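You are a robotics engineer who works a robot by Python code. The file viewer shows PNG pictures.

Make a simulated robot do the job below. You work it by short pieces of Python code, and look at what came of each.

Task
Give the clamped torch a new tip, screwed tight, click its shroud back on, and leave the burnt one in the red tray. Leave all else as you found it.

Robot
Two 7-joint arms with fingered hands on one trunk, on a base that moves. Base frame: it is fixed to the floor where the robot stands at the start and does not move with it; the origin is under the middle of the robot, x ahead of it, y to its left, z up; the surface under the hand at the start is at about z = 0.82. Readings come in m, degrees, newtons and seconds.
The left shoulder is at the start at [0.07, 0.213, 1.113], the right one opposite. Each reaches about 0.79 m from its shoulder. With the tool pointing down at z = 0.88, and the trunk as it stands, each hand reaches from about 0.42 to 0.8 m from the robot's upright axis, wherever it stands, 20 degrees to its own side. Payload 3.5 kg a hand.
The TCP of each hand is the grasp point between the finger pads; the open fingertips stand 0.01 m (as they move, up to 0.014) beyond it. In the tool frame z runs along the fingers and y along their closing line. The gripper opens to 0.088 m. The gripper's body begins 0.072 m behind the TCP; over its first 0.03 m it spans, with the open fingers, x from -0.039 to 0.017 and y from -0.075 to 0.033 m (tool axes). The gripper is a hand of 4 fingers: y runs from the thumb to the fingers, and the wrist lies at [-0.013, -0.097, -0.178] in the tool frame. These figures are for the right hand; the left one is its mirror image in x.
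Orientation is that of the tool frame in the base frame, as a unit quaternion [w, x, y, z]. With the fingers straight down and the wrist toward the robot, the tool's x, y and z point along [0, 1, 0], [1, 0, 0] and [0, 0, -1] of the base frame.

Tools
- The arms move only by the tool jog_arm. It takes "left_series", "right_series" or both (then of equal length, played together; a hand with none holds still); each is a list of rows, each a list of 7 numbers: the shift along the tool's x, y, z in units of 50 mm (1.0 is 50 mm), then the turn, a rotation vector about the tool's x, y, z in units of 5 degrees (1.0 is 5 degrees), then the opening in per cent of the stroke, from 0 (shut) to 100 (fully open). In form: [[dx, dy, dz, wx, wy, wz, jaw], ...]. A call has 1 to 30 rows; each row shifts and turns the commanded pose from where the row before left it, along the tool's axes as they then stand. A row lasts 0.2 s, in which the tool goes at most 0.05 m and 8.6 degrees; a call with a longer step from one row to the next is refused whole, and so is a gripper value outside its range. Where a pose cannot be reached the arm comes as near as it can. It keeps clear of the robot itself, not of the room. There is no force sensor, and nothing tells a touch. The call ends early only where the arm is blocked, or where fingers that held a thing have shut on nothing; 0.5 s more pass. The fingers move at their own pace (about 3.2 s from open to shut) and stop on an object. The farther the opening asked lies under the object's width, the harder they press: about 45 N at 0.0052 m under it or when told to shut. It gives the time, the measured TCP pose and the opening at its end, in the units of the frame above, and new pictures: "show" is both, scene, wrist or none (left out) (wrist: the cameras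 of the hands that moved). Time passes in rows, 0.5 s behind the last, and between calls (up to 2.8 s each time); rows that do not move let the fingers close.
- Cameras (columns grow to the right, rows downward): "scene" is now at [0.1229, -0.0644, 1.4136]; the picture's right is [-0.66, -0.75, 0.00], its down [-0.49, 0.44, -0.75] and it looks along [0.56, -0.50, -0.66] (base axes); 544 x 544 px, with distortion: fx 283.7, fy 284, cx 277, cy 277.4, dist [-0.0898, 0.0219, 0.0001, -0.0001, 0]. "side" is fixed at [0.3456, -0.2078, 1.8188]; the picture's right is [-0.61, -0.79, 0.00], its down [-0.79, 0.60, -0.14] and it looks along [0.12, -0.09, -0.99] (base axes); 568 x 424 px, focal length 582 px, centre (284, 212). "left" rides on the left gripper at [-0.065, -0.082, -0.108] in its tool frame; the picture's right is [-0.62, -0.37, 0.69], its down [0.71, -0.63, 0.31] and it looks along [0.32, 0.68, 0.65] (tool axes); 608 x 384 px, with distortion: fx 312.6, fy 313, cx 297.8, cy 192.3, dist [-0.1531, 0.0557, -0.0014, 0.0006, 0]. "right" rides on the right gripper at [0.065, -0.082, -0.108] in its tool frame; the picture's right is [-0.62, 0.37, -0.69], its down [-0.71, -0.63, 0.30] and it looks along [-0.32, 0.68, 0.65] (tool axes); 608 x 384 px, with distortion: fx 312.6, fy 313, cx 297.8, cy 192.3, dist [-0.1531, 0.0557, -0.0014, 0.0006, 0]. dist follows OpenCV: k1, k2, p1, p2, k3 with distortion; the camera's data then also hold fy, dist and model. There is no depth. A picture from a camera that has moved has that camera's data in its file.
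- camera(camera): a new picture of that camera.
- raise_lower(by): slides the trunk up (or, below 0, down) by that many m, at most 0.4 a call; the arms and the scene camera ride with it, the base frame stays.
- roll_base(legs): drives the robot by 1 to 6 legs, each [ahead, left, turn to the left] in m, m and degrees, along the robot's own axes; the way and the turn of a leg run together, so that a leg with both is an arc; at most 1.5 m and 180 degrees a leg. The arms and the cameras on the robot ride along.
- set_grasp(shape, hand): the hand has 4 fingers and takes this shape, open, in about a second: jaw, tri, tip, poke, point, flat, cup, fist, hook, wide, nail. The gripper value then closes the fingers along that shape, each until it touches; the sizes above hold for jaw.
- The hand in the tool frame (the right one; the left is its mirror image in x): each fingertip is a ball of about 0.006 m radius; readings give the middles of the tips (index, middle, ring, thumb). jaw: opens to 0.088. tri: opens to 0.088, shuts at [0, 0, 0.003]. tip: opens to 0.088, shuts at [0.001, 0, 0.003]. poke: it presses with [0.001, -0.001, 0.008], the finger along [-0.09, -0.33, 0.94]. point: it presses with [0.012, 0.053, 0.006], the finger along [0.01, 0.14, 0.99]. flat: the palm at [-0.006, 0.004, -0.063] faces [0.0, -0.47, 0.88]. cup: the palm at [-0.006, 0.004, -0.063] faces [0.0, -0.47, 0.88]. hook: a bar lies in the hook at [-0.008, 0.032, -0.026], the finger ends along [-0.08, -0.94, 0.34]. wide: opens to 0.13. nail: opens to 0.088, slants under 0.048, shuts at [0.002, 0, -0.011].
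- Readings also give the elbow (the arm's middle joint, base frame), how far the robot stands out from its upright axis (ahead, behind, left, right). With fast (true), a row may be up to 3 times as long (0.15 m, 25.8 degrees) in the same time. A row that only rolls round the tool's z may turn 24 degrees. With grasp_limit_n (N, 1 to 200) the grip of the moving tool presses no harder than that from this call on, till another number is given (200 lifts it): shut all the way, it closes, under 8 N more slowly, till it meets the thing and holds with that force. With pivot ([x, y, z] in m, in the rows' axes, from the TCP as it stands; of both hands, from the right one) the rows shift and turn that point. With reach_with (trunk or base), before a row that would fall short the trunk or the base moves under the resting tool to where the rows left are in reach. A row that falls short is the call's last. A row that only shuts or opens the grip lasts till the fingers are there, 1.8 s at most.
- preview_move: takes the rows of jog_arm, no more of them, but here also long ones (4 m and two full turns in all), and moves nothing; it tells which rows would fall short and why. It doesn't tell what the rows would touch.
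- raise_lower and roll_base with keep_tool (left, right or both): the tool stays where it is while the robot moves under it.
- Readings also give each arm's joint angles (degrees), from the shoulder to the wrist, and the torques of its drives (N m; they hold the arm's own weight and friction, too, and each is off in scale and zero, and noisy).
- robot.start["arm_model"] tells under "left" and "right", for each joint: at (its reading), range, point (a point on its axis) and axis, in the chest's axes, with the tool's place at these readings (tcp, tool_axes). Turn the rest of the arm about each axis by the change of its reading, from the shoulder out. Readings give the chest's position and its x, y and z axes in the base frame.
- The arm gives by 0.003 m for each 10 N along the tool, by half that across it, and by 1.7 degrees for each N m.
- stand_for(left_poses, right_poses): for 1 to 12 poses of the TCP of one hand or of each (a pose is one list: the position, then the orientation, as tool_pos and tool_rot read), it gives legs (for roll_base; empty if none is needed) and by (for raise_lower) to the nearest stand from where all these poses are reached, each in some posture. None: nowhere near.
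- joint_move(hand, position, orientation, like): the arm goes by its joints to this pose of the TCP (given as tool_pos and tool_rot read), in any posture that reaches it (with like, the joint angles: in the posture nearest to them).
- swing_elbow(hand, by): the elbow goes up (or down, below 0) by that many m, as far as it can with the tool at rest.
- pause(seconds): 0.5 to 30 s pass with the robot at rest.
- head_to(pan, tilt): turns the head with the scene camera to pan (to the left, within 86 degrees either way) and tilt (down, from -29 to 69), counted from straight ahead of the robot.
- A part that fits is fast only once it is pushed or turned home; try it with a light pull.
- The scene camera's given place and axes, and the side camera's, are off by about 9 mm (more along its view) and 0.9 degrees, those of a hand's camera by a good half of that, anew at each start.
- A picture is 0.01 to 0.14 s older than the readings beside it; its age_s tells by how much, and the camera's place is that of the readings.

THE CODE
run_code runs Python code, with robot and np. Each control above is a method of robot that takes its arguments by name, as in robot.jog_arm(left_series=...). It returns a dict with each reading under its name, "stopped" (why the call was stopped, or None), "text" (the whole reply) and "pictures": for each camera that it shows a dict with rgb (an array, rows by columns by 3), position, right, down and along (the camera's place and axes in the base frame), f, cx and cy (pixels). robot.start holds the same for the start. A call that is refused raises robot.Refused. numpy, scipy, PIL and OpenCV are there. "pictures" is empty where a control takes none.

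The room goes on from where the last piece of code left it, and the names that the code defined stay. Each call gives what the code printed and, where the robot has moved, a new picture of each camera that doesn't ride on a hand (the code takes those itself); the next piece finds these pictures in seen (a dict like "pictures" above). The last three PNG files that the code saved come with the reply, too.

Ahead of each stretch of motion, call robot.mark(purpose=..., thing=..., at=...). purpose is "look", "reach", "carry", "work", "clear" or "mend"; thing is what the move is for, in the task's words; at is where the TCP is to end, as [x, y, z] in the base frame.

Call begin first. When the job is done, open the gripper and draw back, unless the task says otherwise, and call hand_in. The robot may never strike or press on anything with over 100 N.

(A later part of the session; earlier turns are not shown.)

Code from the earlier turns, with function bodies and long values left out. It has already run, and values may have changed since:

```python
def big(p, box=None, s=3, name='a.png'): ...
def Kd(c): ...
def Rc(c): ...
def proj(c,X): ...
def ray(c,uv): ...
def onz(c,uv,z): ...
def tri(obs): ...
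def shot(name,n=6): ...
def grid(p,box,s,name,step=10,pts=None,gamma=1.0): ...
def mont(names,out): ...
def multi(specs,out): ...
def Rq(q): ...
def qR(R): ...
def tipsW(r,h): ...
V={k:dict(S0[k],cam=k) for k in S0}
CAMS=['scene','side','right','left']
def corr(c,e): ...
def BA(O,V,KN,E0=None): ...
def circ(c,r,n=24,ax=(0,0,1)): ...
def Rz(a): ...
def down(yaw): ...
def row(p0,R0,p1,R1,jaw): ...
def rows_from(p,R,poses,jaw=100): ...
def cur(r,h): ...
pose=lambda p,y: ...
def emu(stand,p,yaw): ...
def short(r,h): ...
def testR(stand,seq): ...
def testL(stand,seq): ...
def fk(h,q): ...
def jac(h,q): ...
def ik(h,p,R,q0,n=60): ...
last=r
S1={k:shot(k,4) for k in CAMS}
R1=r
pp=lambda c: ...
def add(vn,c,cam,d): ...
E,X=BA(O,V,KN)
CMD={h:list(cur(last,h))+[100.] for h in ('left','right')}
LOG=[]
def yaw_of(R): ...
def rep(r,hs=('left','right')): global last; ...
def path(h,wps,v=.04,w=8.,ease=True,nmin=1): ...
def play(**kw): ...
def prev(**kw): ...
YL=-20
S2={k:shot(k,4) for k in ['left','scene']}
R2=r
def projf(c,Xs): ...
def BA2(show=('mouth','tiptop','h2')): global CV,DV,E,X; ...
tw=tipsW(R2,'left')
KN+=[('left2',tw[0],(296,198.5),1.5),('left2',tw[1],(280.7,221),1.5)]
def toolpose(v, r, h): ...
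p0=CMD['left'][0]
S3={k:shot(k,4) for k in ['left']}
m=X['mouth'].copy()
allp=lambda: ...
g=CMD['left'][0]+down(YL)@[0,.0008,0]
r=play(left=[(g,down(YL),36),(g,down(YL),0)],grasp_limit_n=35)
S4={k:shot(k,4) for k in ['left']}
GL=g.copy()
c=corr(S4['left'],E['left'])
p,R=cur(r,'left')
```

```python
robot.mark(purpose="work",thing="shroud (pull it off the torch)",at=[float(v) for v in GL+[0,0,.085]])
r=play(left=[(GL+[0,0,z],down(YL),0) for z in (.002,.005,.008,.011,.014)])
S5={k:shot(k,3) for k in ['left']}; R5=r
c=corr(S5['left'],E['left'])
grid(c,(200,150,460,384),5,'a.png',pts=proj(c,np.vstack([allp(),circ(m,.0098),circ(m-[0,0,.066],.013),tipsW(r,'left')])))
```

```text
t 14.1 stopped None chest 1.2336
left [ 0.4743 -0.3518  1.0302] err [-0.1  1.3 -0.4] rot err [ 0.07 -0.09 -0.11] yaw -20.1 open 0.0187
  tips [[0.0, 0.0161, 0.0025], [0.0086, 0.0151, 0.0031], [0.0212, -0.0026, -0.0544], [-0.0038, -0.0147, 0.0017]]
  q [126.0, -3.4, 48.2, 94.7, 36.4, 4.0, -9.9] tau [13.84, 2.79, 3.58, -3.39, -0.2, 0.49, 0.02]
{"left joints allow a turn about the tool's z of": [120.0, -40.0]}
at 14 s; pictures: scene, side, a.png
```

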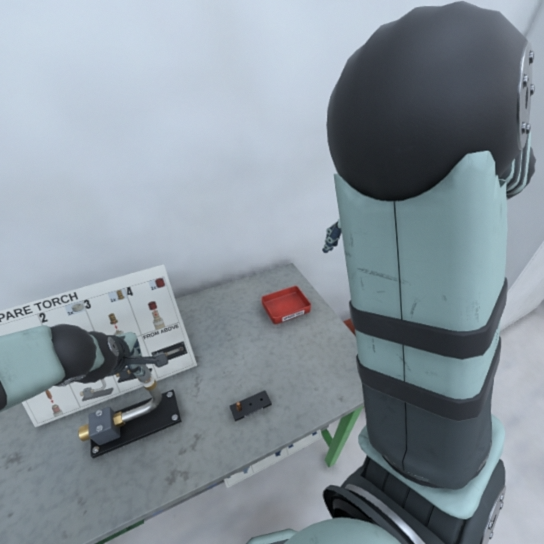

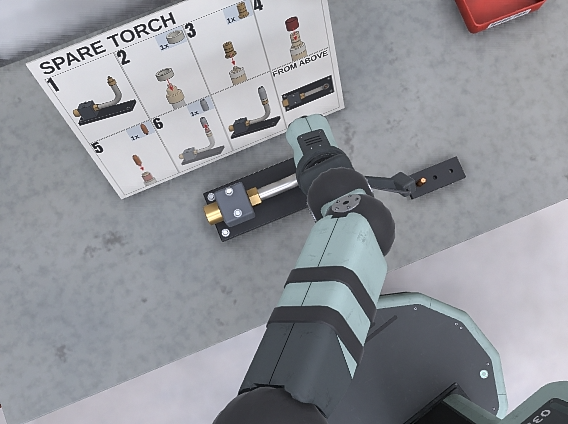

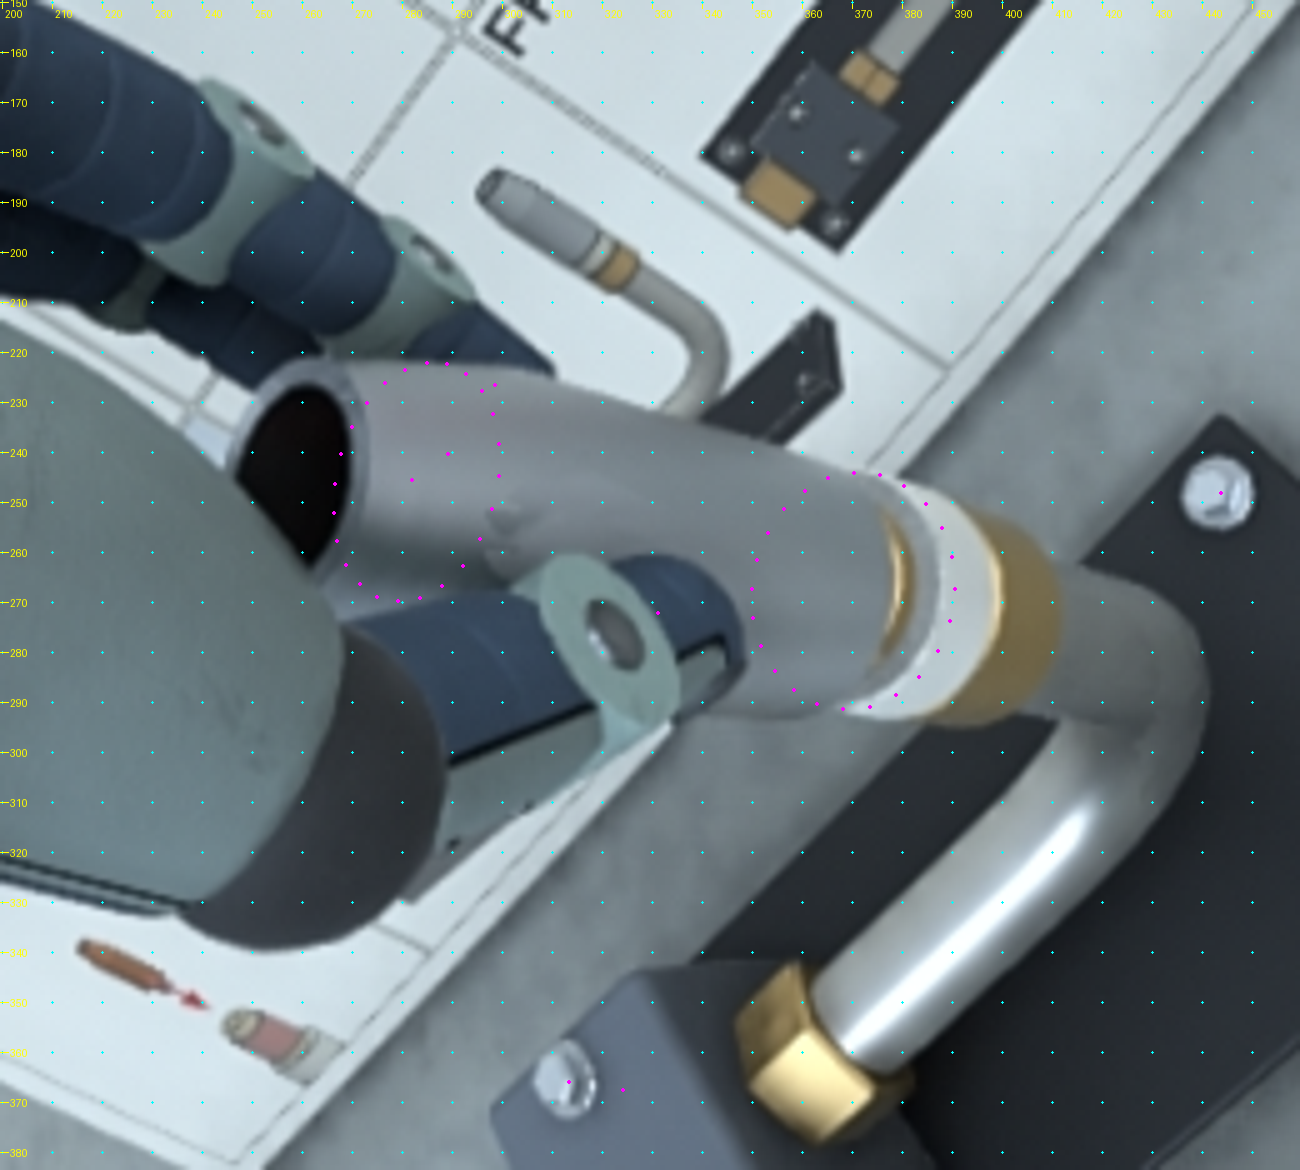

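```python
r=play(left=[(GL+[0,0,z],down(YL),0) for z in (.016,.019,.023,.028)],grasp_limit_n=12)
S6={k:shot(k,3) for k in ['left']}; R6=r
c=corr(S6['left'],E['left'])
grid(c,(200,150,460,384),5,'a.png',pts=proj(c,np.vstack([allp(),circ(m+[0,0,.028],.0098),circ(m-[0,0,.066-.028],.013),tipsW(r,'left')])))
```

```text
t 15.4 stopped None chest 1.2335
left [ 0.4735 -0.3506  1.0442] err [-0.9  2.5 -0.4] rot err [ 0.07 -0.09 -0.11] yaw -20.1 open 0.0201
  tips [[-0.0086, 0.0148, 0.0026], [0.0076, 0.0176, 0.0029], [0.0212, -0.0026, -0.0544], [0.0022, -0.0173, 0.0014]]
  q [127.8, -3.0, 48.9, 94.7, 37.0, 2.2, -9.9] tau [13.99, 3.42, 3.7, -3.96, -0.31, 0.5, 0.03]
{"left joints allow a turn about the tool's z of": [120.0, -40.0]}
at 15 s; pictures: scene, side, a.png
```

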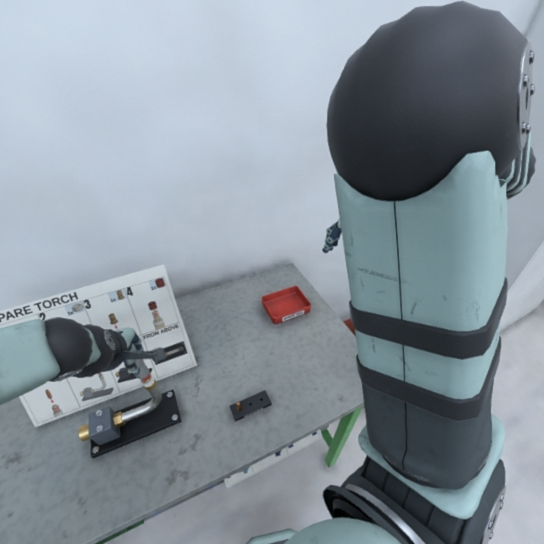

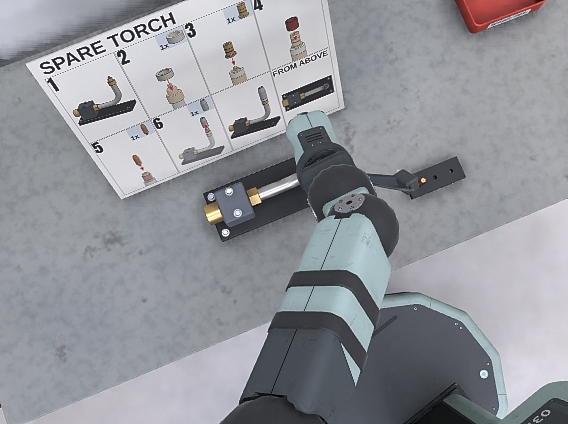

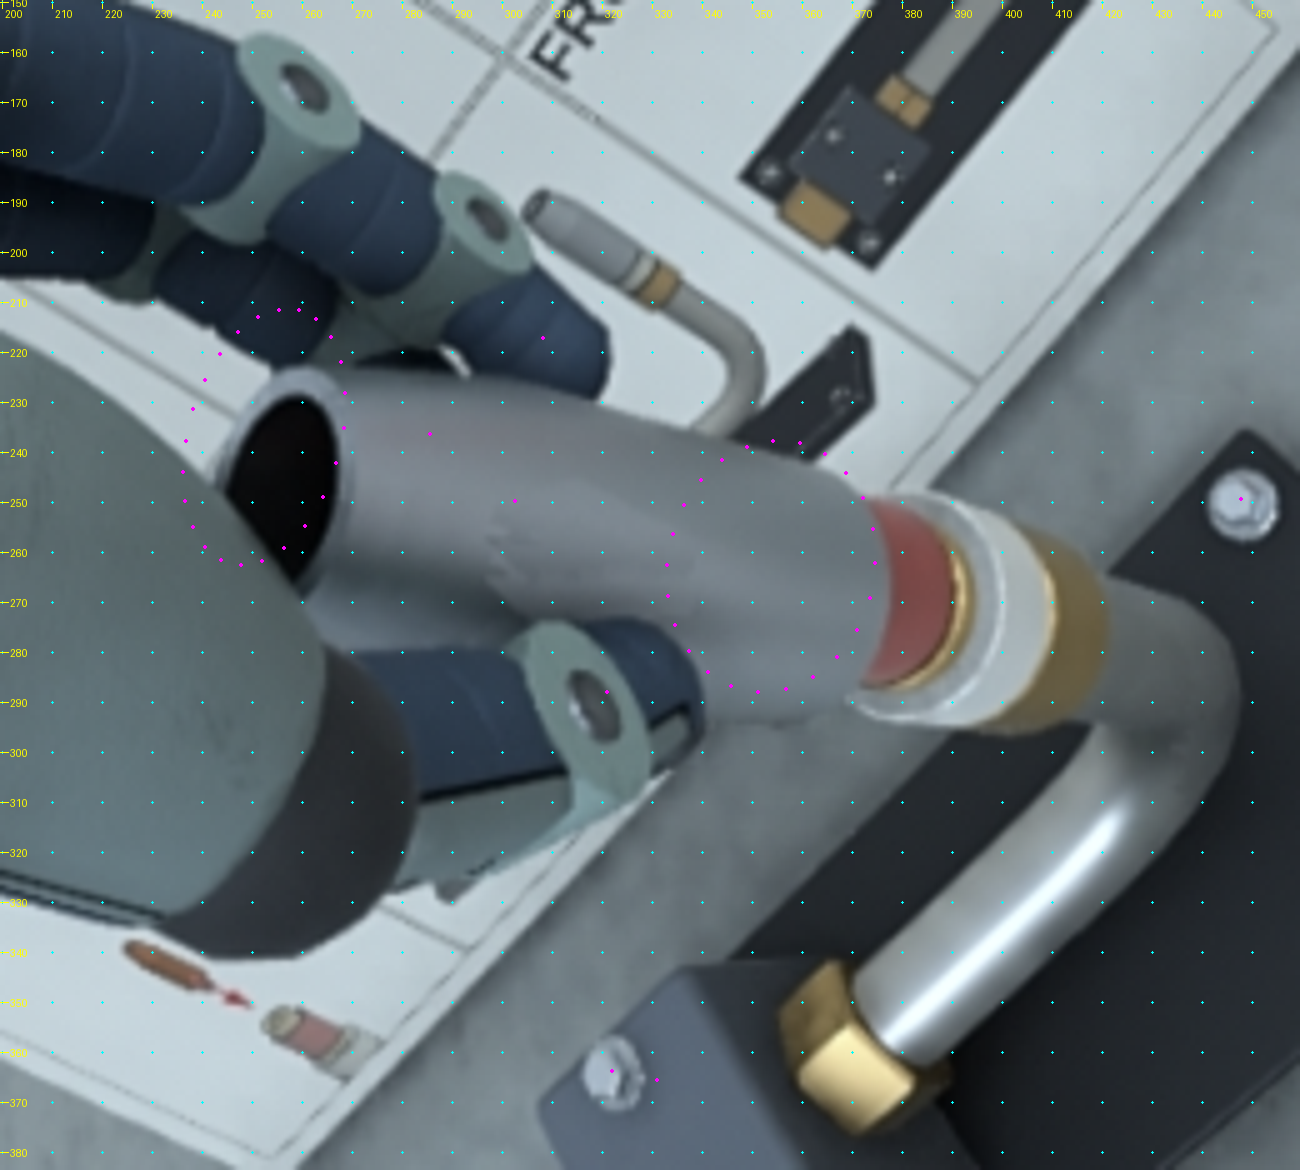

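```python
r=play(left=path('left',[(GL+[0,0,.09],down(YL),0)],v=.016))
S7={k:shot(k,4) for k in ['left','scene']}; R7=r
c=corr(S7['left'],E['left'])
grid(c,(230,190,490,340),6,'a.png',pts=proj(c,np.vstack([allp(),[m-[0,0,d] for d in np.arange(0,.1,.01)],tipsW(r,'left')])),gamma=.7)
```

```text
t 16.8 stopped None chest 1.2335
left [ 0.4745 -0.3511  1.1061] err [ 0.1  2.  -0.5] rot err [ 0.07 -0.09 -0.11] yaw -20.1 open 0.0207
  tips [[-0.0079, 0.015, 0.0031], [0.0081, 0.0172, 0.0027], [0.0212, -0.0026, -0.0544], [-0.0005, -0.0168, 0.0015]]
  q [134.9, -1.3, 51.6, 93.5, 39.1, -6.2, -10.7] tau [13.64, 3.96, 3.64, -4.58, -0.27, 0.52, 0.01]
{"left joints allow a turn about the tool's z of": [120.0, -30.0]}
at 17 s; pictures: scene, side, a.png
```

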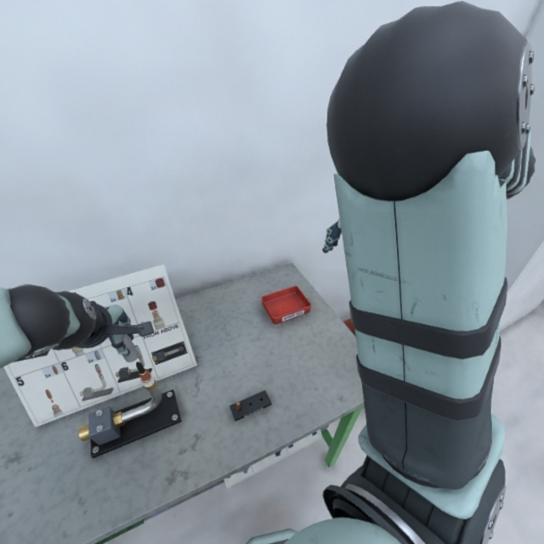

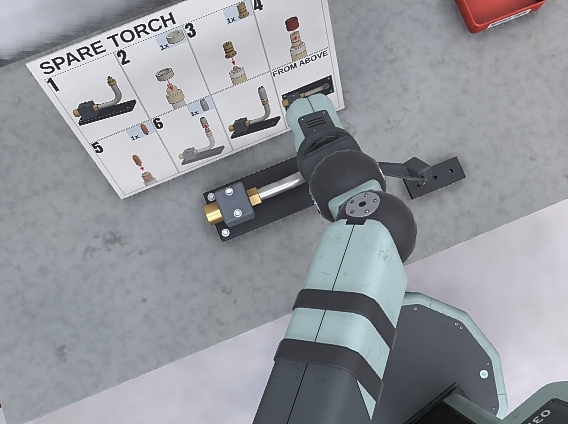

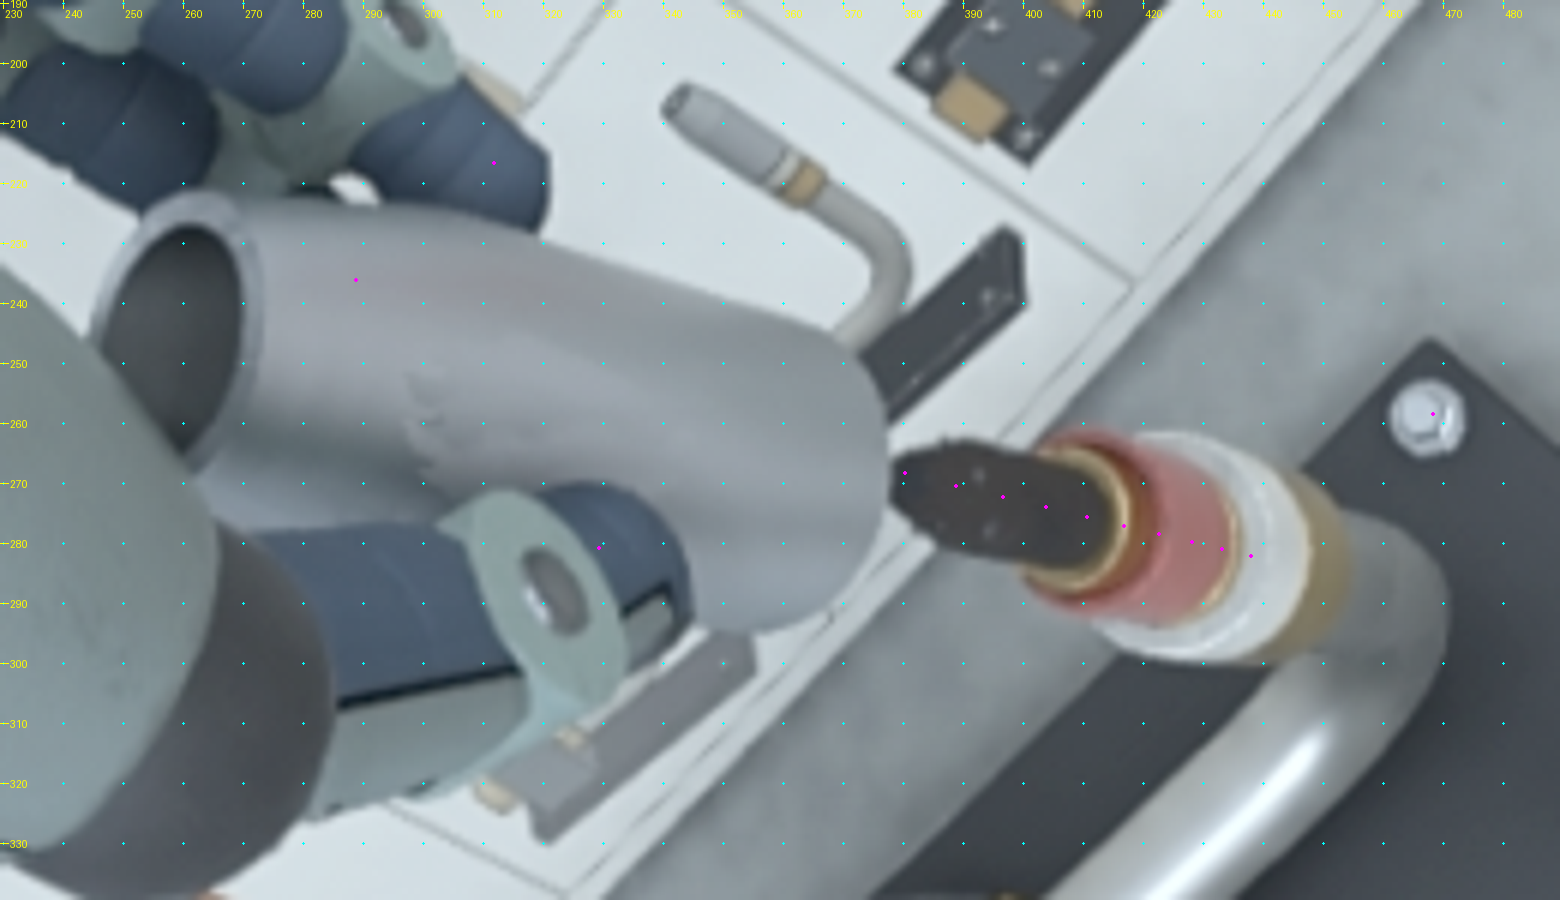

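```python
def camat(h,p,R,ref=None):
    c,r=ref or ({'left':(S7['left'],R7),'right':(S1['right'],R1)}[h])
    c=corr(c,E[h]); p0,R0=cur(r,h); d=R@R0.T; c2=dict(c); c2['position']=p+d@(c['position']-p0)
    for k in('right','down','along'): c2[k]=d@c[k]
    return c2
for pk,y in [((.46,-.12,1.11),-75),((.47,-.13,1.08),-70),((.47,-.13,1.06),-70),((.45,-.13,1.06),-62),((.47,-.13,1.06),-60)]:
    c=camat('left',np.array(pk),down(y)); print(pk,y,np.round(c['position'],3),np.round(proj(c,[m,m-[0,0,.036],m+[0,0,.03]])).tolist(),np.linalg.norm(m-c['position']))
PK=np.array([.46,-.125,1.075]);YP=-66
pl=path('left',[(np.array([.47,-.28,1.11]),down(-34),0),(PK,down(YP),0)],v=.035)
tR_=np.array([m[0],m[1],1.066])
pr=path('right',[(np.array([.42,-.52,1.17]),down(-15),60),(tR_+[0,-.01,.03],down(-25),42),(tR_,down(-25),36)],v=.04)
print(len(pl),len(pr)); print(prev(left=pl,right=pr))
```

```text
(0.46, -0.12, 1.11) -75 [ 0.383 -0.062  1.211] [[290.0, 67.0], [313.0, 85.0], [269.0, 51.0]] 0.3446542965025787
(0.47, -0.13, 1.08) -70 [ 0.389 -0.079  1.181] [[291.0, 33.0], [317.0, 55.0], [267.0, 13.0]] 0.31526916734884836
(0.47, -0.13, 1.06) -70 [ 0.389 -0.079  1.161] [[275.0, 20.0], [303.0, 43.0], [249.0, -2.0]] 0.30724206874393245
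(0.45, -0.13, 1.06) -62 [ 0.362 -0.091  1.161] [[284.0, 10.0], [311.0, 35.0], [258.0, -13.0]] 0.3054226799298624
(0.47, -0.13, 1.06) -60 [ 0.381 -0.094  1.161] [[307.0, -12.0], [334.0, 16.0], [281.0, -38.0]] 0.29643406053827115
7 12
right hand would fall short: row 5, 6, 7, 8, 9, 10, 11 (row 5: the arm would meet the robot's body; short by 0.042 m and 2.0 degrees; the last pose is in reach with the trunk moved by -0.25 m; with reach_with the robot looks for a place from which the rows are in reach)
left fingertips at the last pose, as now bent (base frame): [[0.458, -0.14, 1.072], [0.473, -0.135, 1.072], [0.477, -0.112, 1.13], [0.452, -0.107, 1.073]]
right fingertips at the last pose, as now bent (base frame): [[0.52, -0.366, 1.065], [0.515, -0.379, 1.064], [0.509, -0.392, 1.067], [0.428, -0.329, 1.066]]
at 17 s; pictures: scene, side
```

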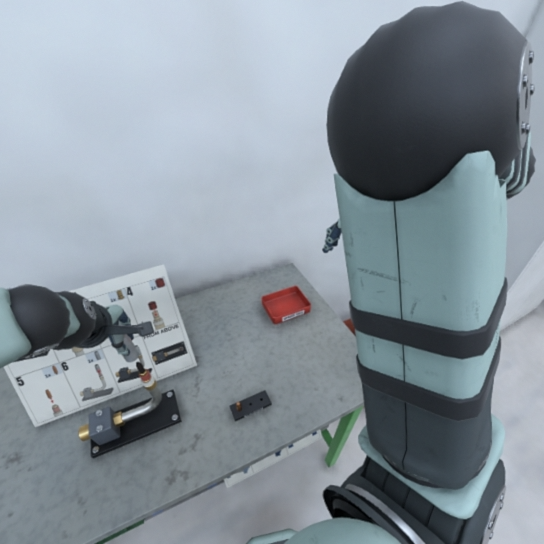

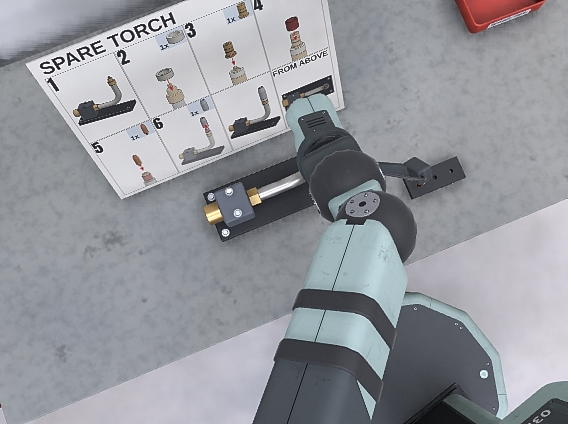

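```python
PK=np.array([.455,-.12,1.11]);YP=-64
robot.mark(purpose="carry",thing="shroud (held aside)",at=[float(v) for v in PK])
r=play(left=path('left',[(PK,down(YP),0)],v=.032))
S8={k:shot(k,4) for k in CAMS}; R8=r
c=corr(S8['left'],E['left'])
big(c,None,2,'b.png')
axp=[m-[0,0,d] for d in np.arange(0,.1,.01)]
cs=corr(S8['side'],E['side'])
multi([(c,(280,20,400,130),8,dict(pts=proj(c,axp),gamma=.7)),(cs,(295,135,335,185),10,dict(gamma=.7))],'a.png')
pr=path('right',[(np.array([.42,-.52,1.17]),down(-12),60),(tR_+[0,-.01,.03],down(-20),42),(tR_,down(-20),36)],v=.04)
print(prev(right=pr))
print(prev(right=pr+[(np.array([m[0],m[1],1.028]),down(y),30) for y in range(-20,170,15)]))
```

```text
t 19.5 stopped None chest 1.2328
left [ 0.4534 -0.1179  1.1092] err [-1.6  2.1 -0.8] rot err [-0.22 -0.05  0.13] yaw -63.9 open 0.0209
  tips [[-0.0079, 0.015, 0.0031], [0.0081, 0.0172, 0.0027], [0.0212, -0.0026, -0.0544], [-0.0005, -0.0168, 0.0015]]
  q [142.4, 38.9, 28.9, 101.3, 15.7, -33.9, -78.2] tau [13.25, -4.48, 5.23, -3.31, -0.91, 0.23, 0.09]
{"left joints allow a turn about the tool's z of": [170.0, -170.0]}
every row is in reach
right fingertips at the last pose, as now bent (base frame): [[0.521, -0.362, 1.065], [0.517, -0.375, 1.064], [0.512, -0.389, 1.067], [0.426, -0.333, 1.066]]
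every row is in reach
right fingertips at the last pose, as now bent (base frame): [[0.426, -0.338, 1.027], [0.429, -0.324, 1.026], [0.434, -0.311, 1.029], [0.52, -0.367, 1.028]]
at 20 s; pictures: scene, side, b.png, a.png
```

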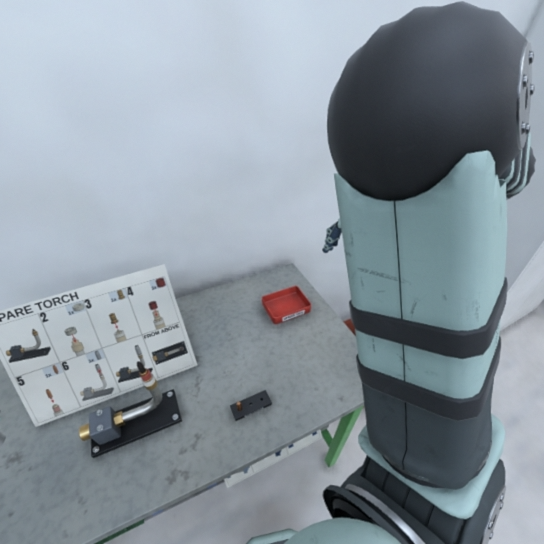

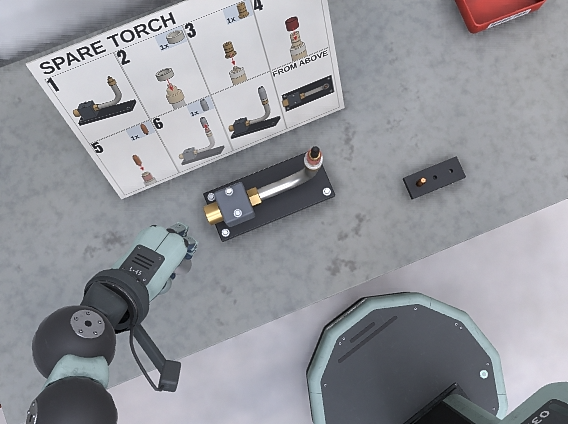

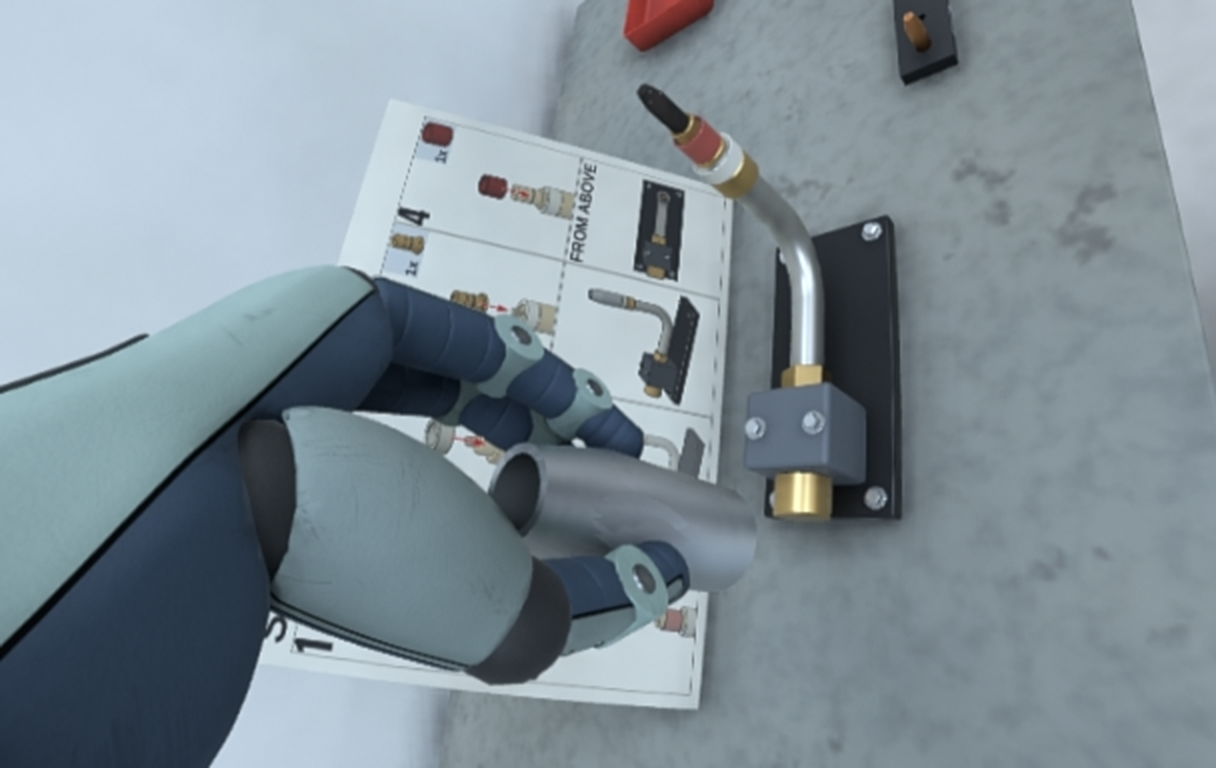

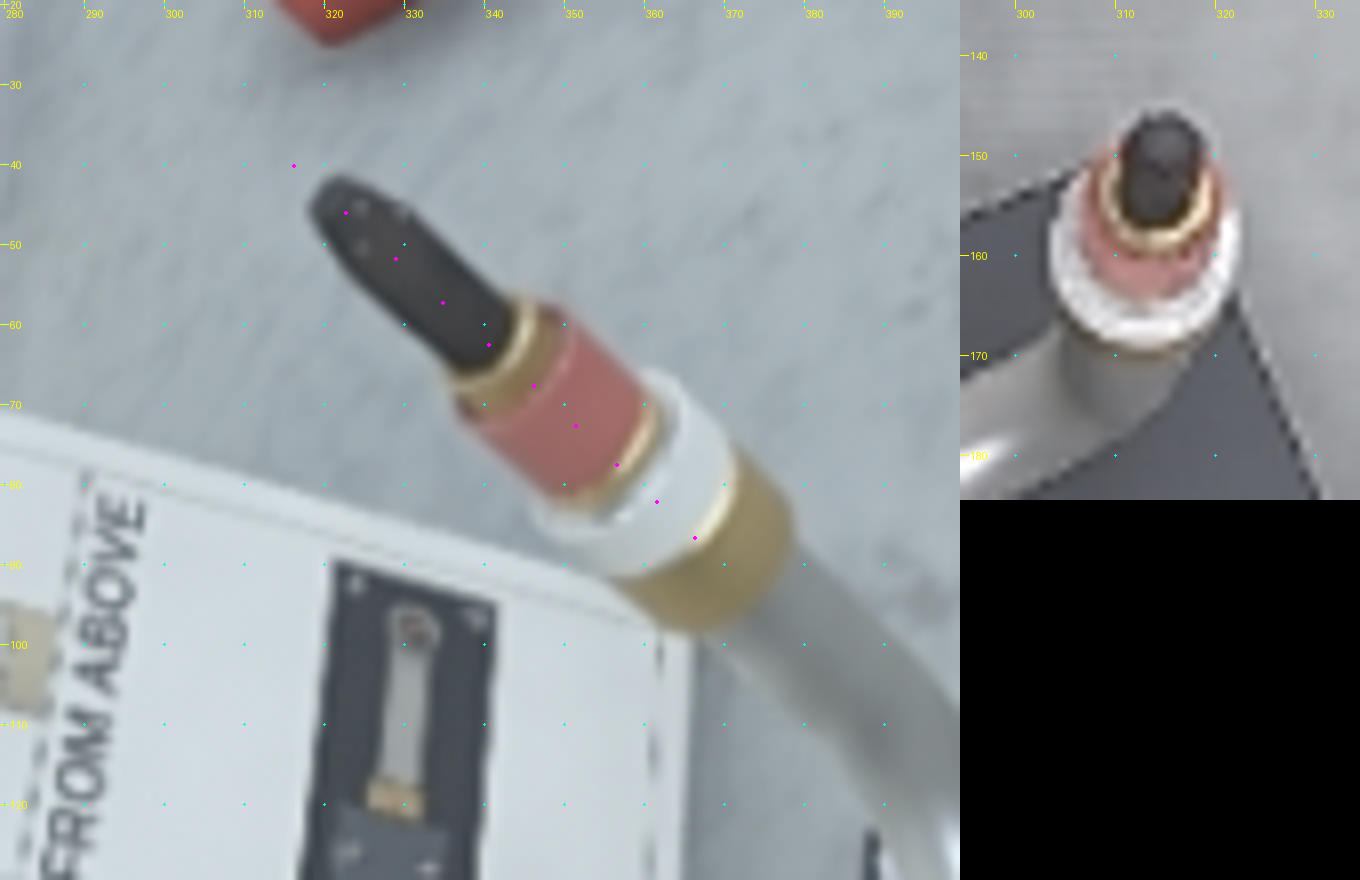

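```python
robot.mark(purpose="reach",thing="burnt tip",at=[float(m[0]),float(m[1]),1.024])
r=robot.set_grasp(shape='tri',hand='right'); rep(r,('right',))
pm=np.mean([l['right_tool_pos'] for l in LOG],0); print(pm,np.std([l['right_tool_pos'] for l in LOG],0),CMD['right'][0])
CMD['right'][0]=pm
tR_=np.array([m[0],m[1],1.060])
pr=path('right',[(np.array([.42,-.50,1.16]),down(-12),60),(tR_+[0,-.008,.03],down(-20),40),(tR_,down(-20),32)],v=.04)
r=play(right=pr)
S9={k:shot(k,4) for k in CAMS}; R9=r
c=corr(S9['right'],E['right'])
grid(c,(60,150,360,384),5,'a.png',pts=proj(c,np.vstack([allp(),axp,tipsW(r,'right')])),gamma=.7)
c=corr(S9['left'],E['left'])
grid(c,(180,0,490,270),5,'b.png',pts=proj(c,np.vstack([allp(),axp,tipsW(r,'right')])),gamma=.7)
big(S9['right'],None,2,'c.png')
```

```text
t 20.4 stopped None chest 1.2328
right [ 0.2804 -0.7272  1.2244] err [0.  1.4 1.6] rot err [-0.16  0.    0.08] yaw -0.2 open 0.0863
  tips [[0.0069, 0.0487, 0.0013], [-0.0072, 0.051, 0.0033], [-0.0216, -0.006, -0.0413], [0.0008, -0.0504, 0.0015]]
  q [158.2, -5.0, -83.4, 119.2, -70.8, -25.1, -26.6] tau [5.32, -4.63, -2.32, -4.37, -0.42, 0.37, -0.01]
[ 0.28063333 -0.72736667  1.22412222] [0.0003559  0.00053333 0.00039378] [ 0.2804 -0.7286  1.2228]
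t 22.8 stopped None chest 1.2316
right [ 0.3648 -0.6014  1.1939] err [-109.1 -250.1  133.9] rot err [-0.09 -0.07 13.35] yaw -6.6 open 0.0515
  tips [[0.0071, 0.033, 0.0046], [-0.0083, 0.0317, 0.003], [-0.0212, -0.0053, -0.047], [0.0003, -0.0277, 0.0029]]
  q [168.3, -19.8, -44.2, 128.0, -41.0, -14.1, -4.1] tau [5.63, 0.33, -2.31, -5.08, -0.19, 0.49, 0.03]
{'right hand out of reach, approached as far as the arm can': "row 5 (row 5: the arm would meet the robot's body; short by 0.043 m and 2.0 degrees)", "right joints allow a turn about the tool's z of": [0.0, -110.0]}
at 23 s; pictures: scene, side, a.png, b.png, c.png
```

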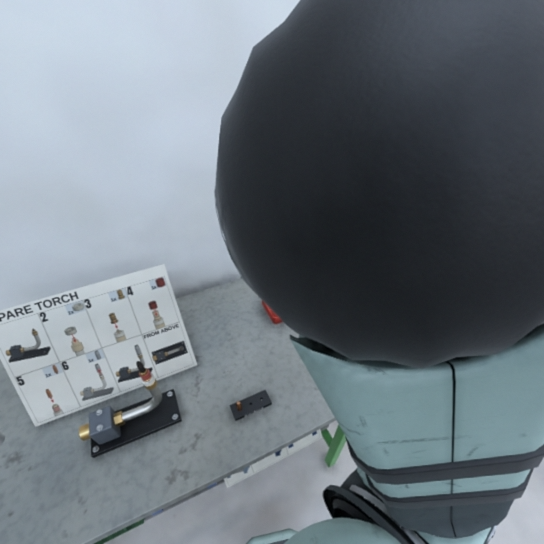

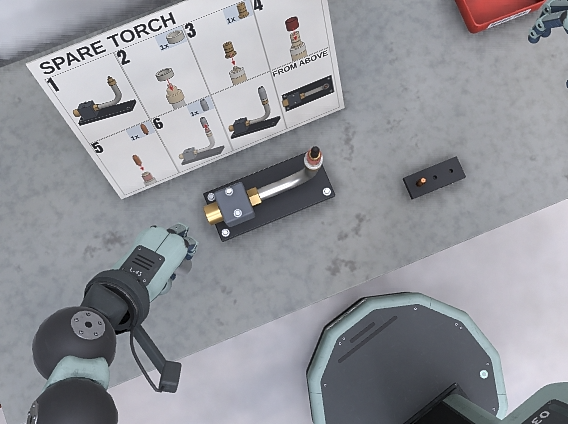

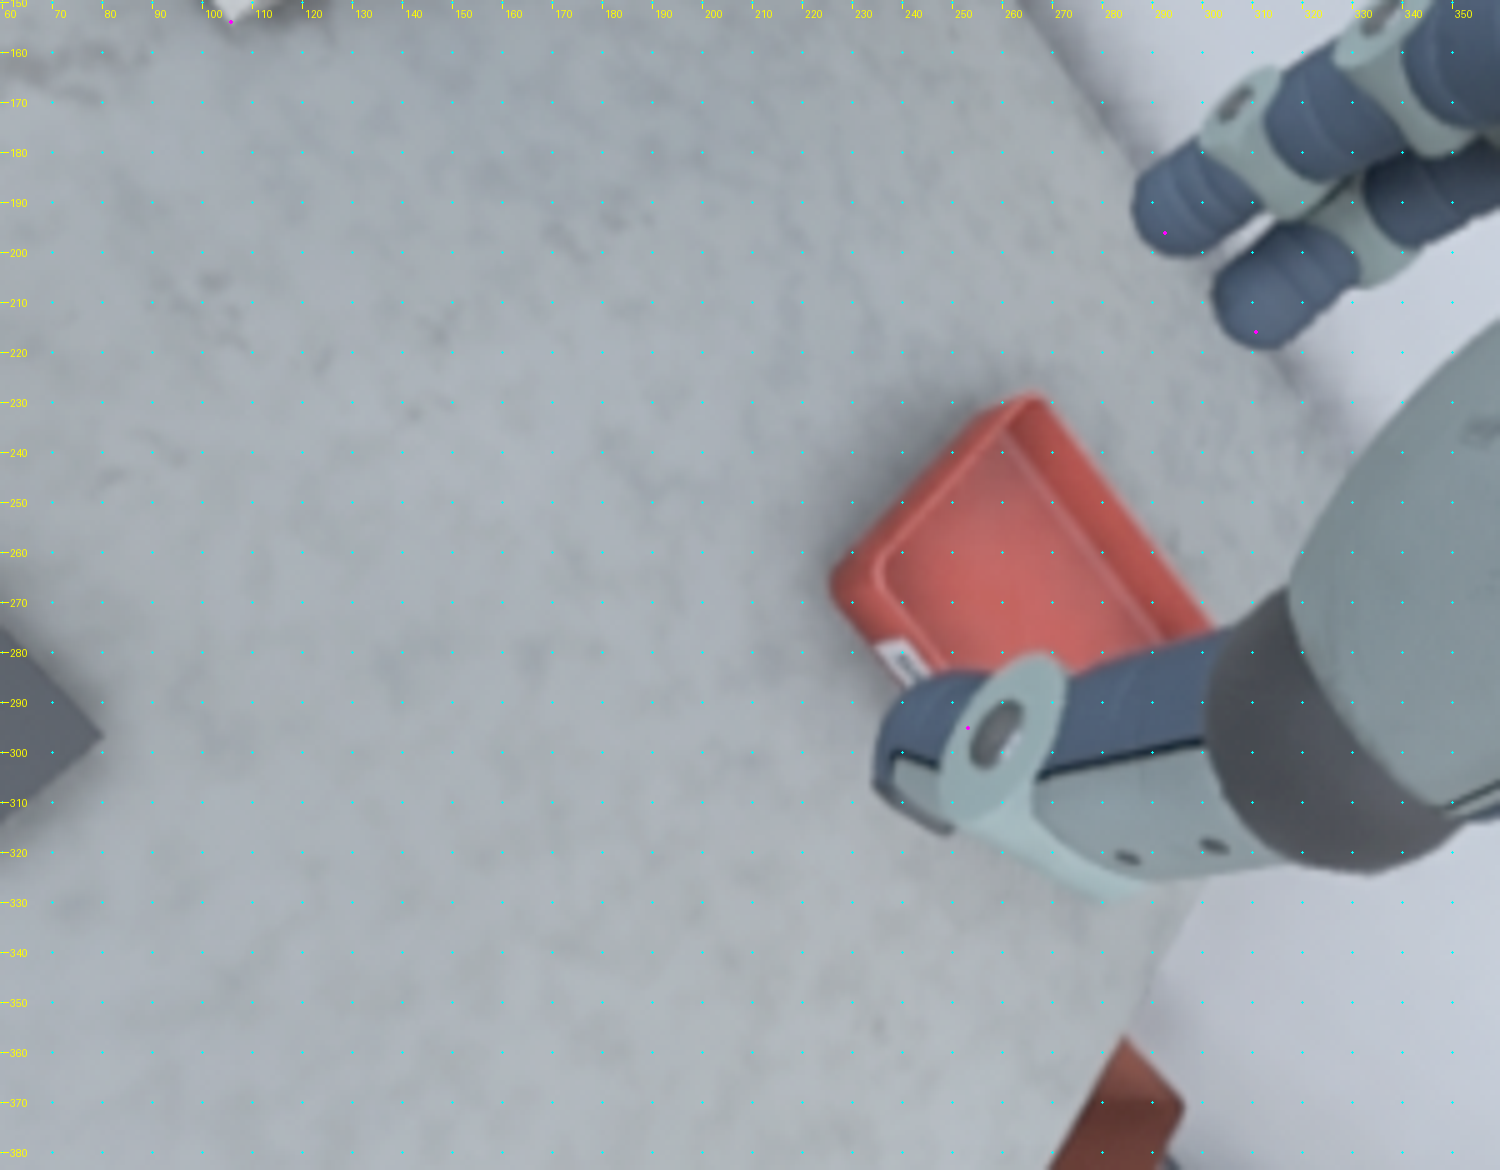

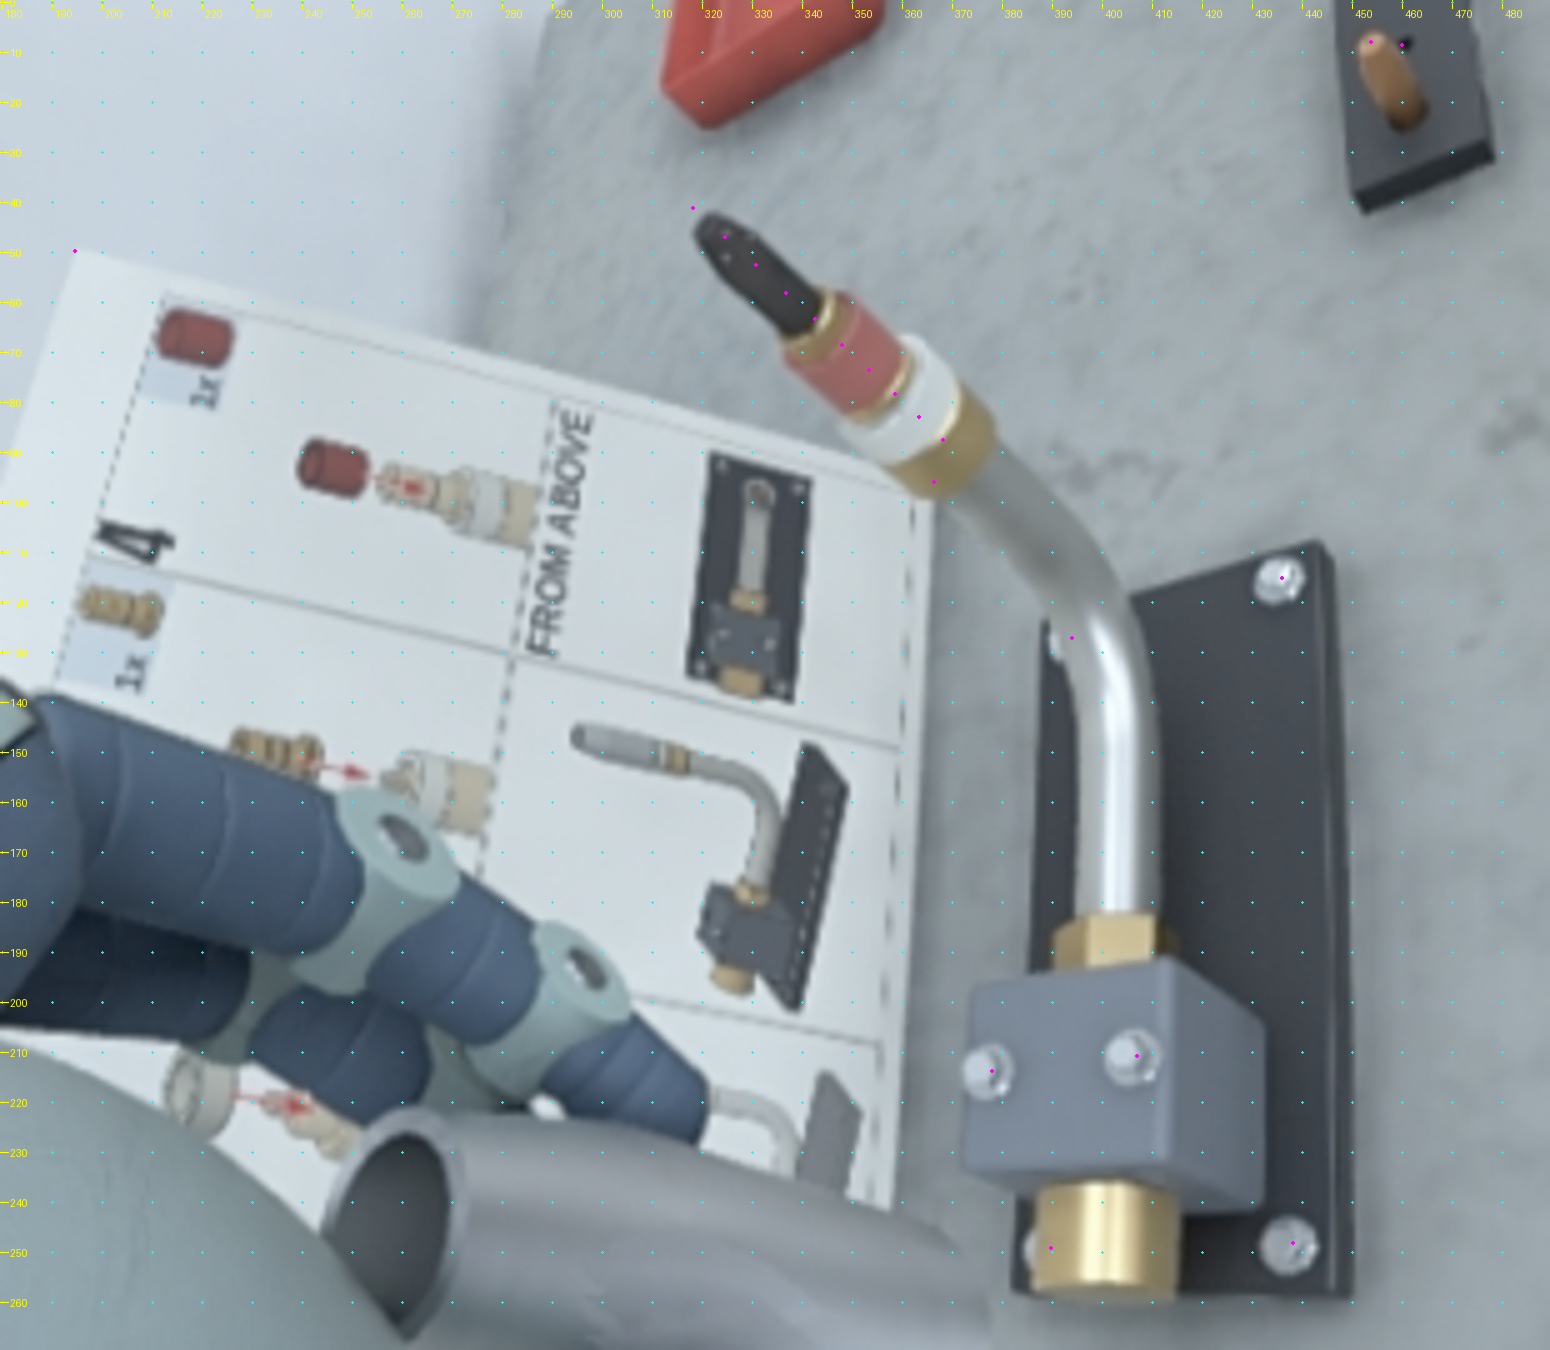

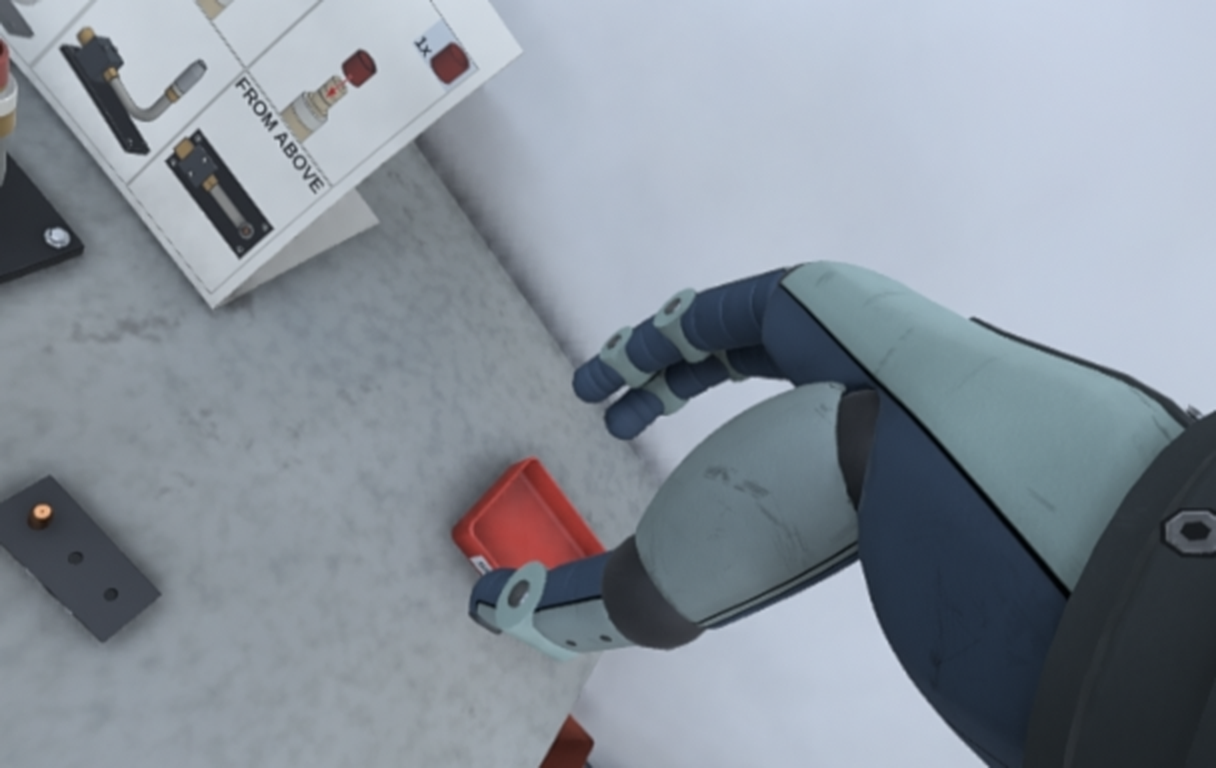

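```python
CMD['right']=list(cur(last,'right'))+[60.]
def ok(**kw):
    t=prev(**kw); return t.startswith('every row'),t.split('\n')[0][:260]
for w1,y1 in [((.45,-.54,1.13),-5),((.46,-.50,1.12),0),((.47,-.52,1.12),-8),((.43,-.50,1.12),0)]:
    pr=path('right',[(np.array(w1),down(y1),48),(tR_+[0,-.012,.022],down(-20),36),(tR_,down(-20),32)],v=.035)
    print(w1,y1,len(pr),ok(right=pr+[(np.array([m[0],m[1],1.024]),down(y),30) for y in range(-20,170,15)]))
```

```text
(0.45, -0.54, 1.13) -5 10 (True, 'every row is in reach')
(0.46, -0.5, 1.12) 0 10 (True, 'every row is in reach')
(0.47, -0.52, 1.12) -8 11 (True, 'every row is in reach')
(0.43, -0.5, 1.12) 0 10 (True, 'every row is in reach')
at 23 s; pictures: scene, side
```

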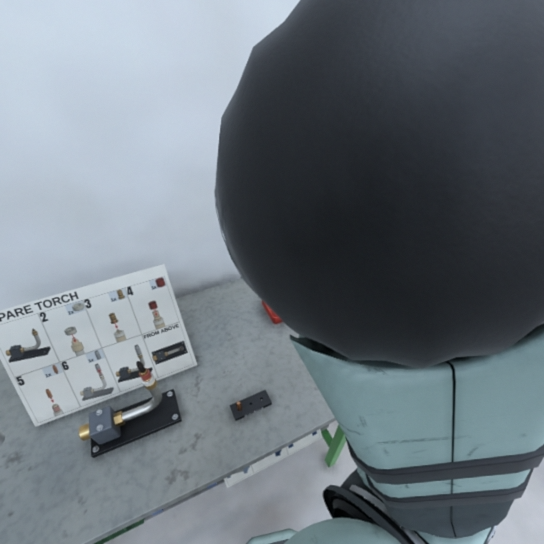

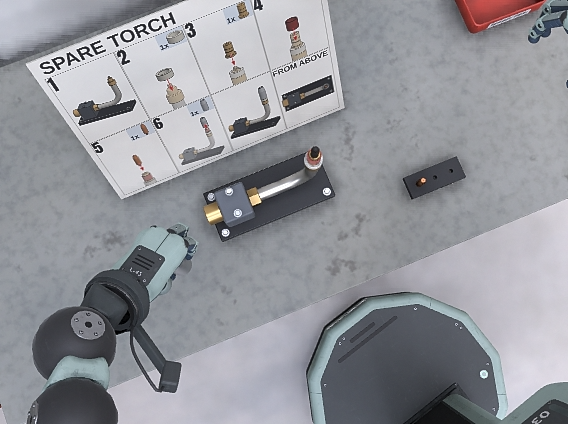

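```python
S8b=S9;R8b=R9
def safe(**kw):
    ser={h:kw[h] for h in ('left','right') if h in kw}
    g,t=ok(**{h:s[:30] for h,s in ser.items()})
    if not g: raise RuntimeError(t)
    return play(**kw)
pr=path('right',[(np.array((.44,-.50,1.125)),down(-6),48),(tR_+[0,-.012,.022],down(-20),36),(tR_,down(-20),32)],v=.035)
r=safe(right=pr)
S9={k:shot(k,4) for k in CAMS}; R9=r
c=corr(S9['right'],E['right'])
grid(c,(60,150,360,384),5,'a.png',pts=proj(c,np.vstack([allp(),axp,tipsW(r,'right')])),gamma=.7)
c=corr(S9['left'],E['left'])
grid(c,(220,0,400,110),7,'b.png',pts=proj(c,np.vstack([allp(),axp,tipsW(r,'right')])),gamma=.7)
big(S9['right'],None,2,'c.png')
```

```text
t 26.1 stopped None chest 1.2308
right [ 0.4746 -0.3507  1.0616] err [0.7 0.6 1.6] rot err [-0.04  0.25  0.05] yaw -20.0 open 0.0274
  tips [[0.0082, 0.02, 0.0035], [-0.0075, 0.0197, 0.0035], [-0.0217, -0.0059, -0.0464], [0.0009, -0.0202, 0.0025]]
  q [143.3, -14.0, 30.2, 102.4, 35.8, -10.1, 34.6] tau [10.9, 4.95, 0.28, -4.1, 0.41, 0.36, -0.01]
{"right joints allow a turn about the tool's z of": [0.0, -250.0]}
at 26 s; pictures: scene, side, a.png, b.png, c.png
```

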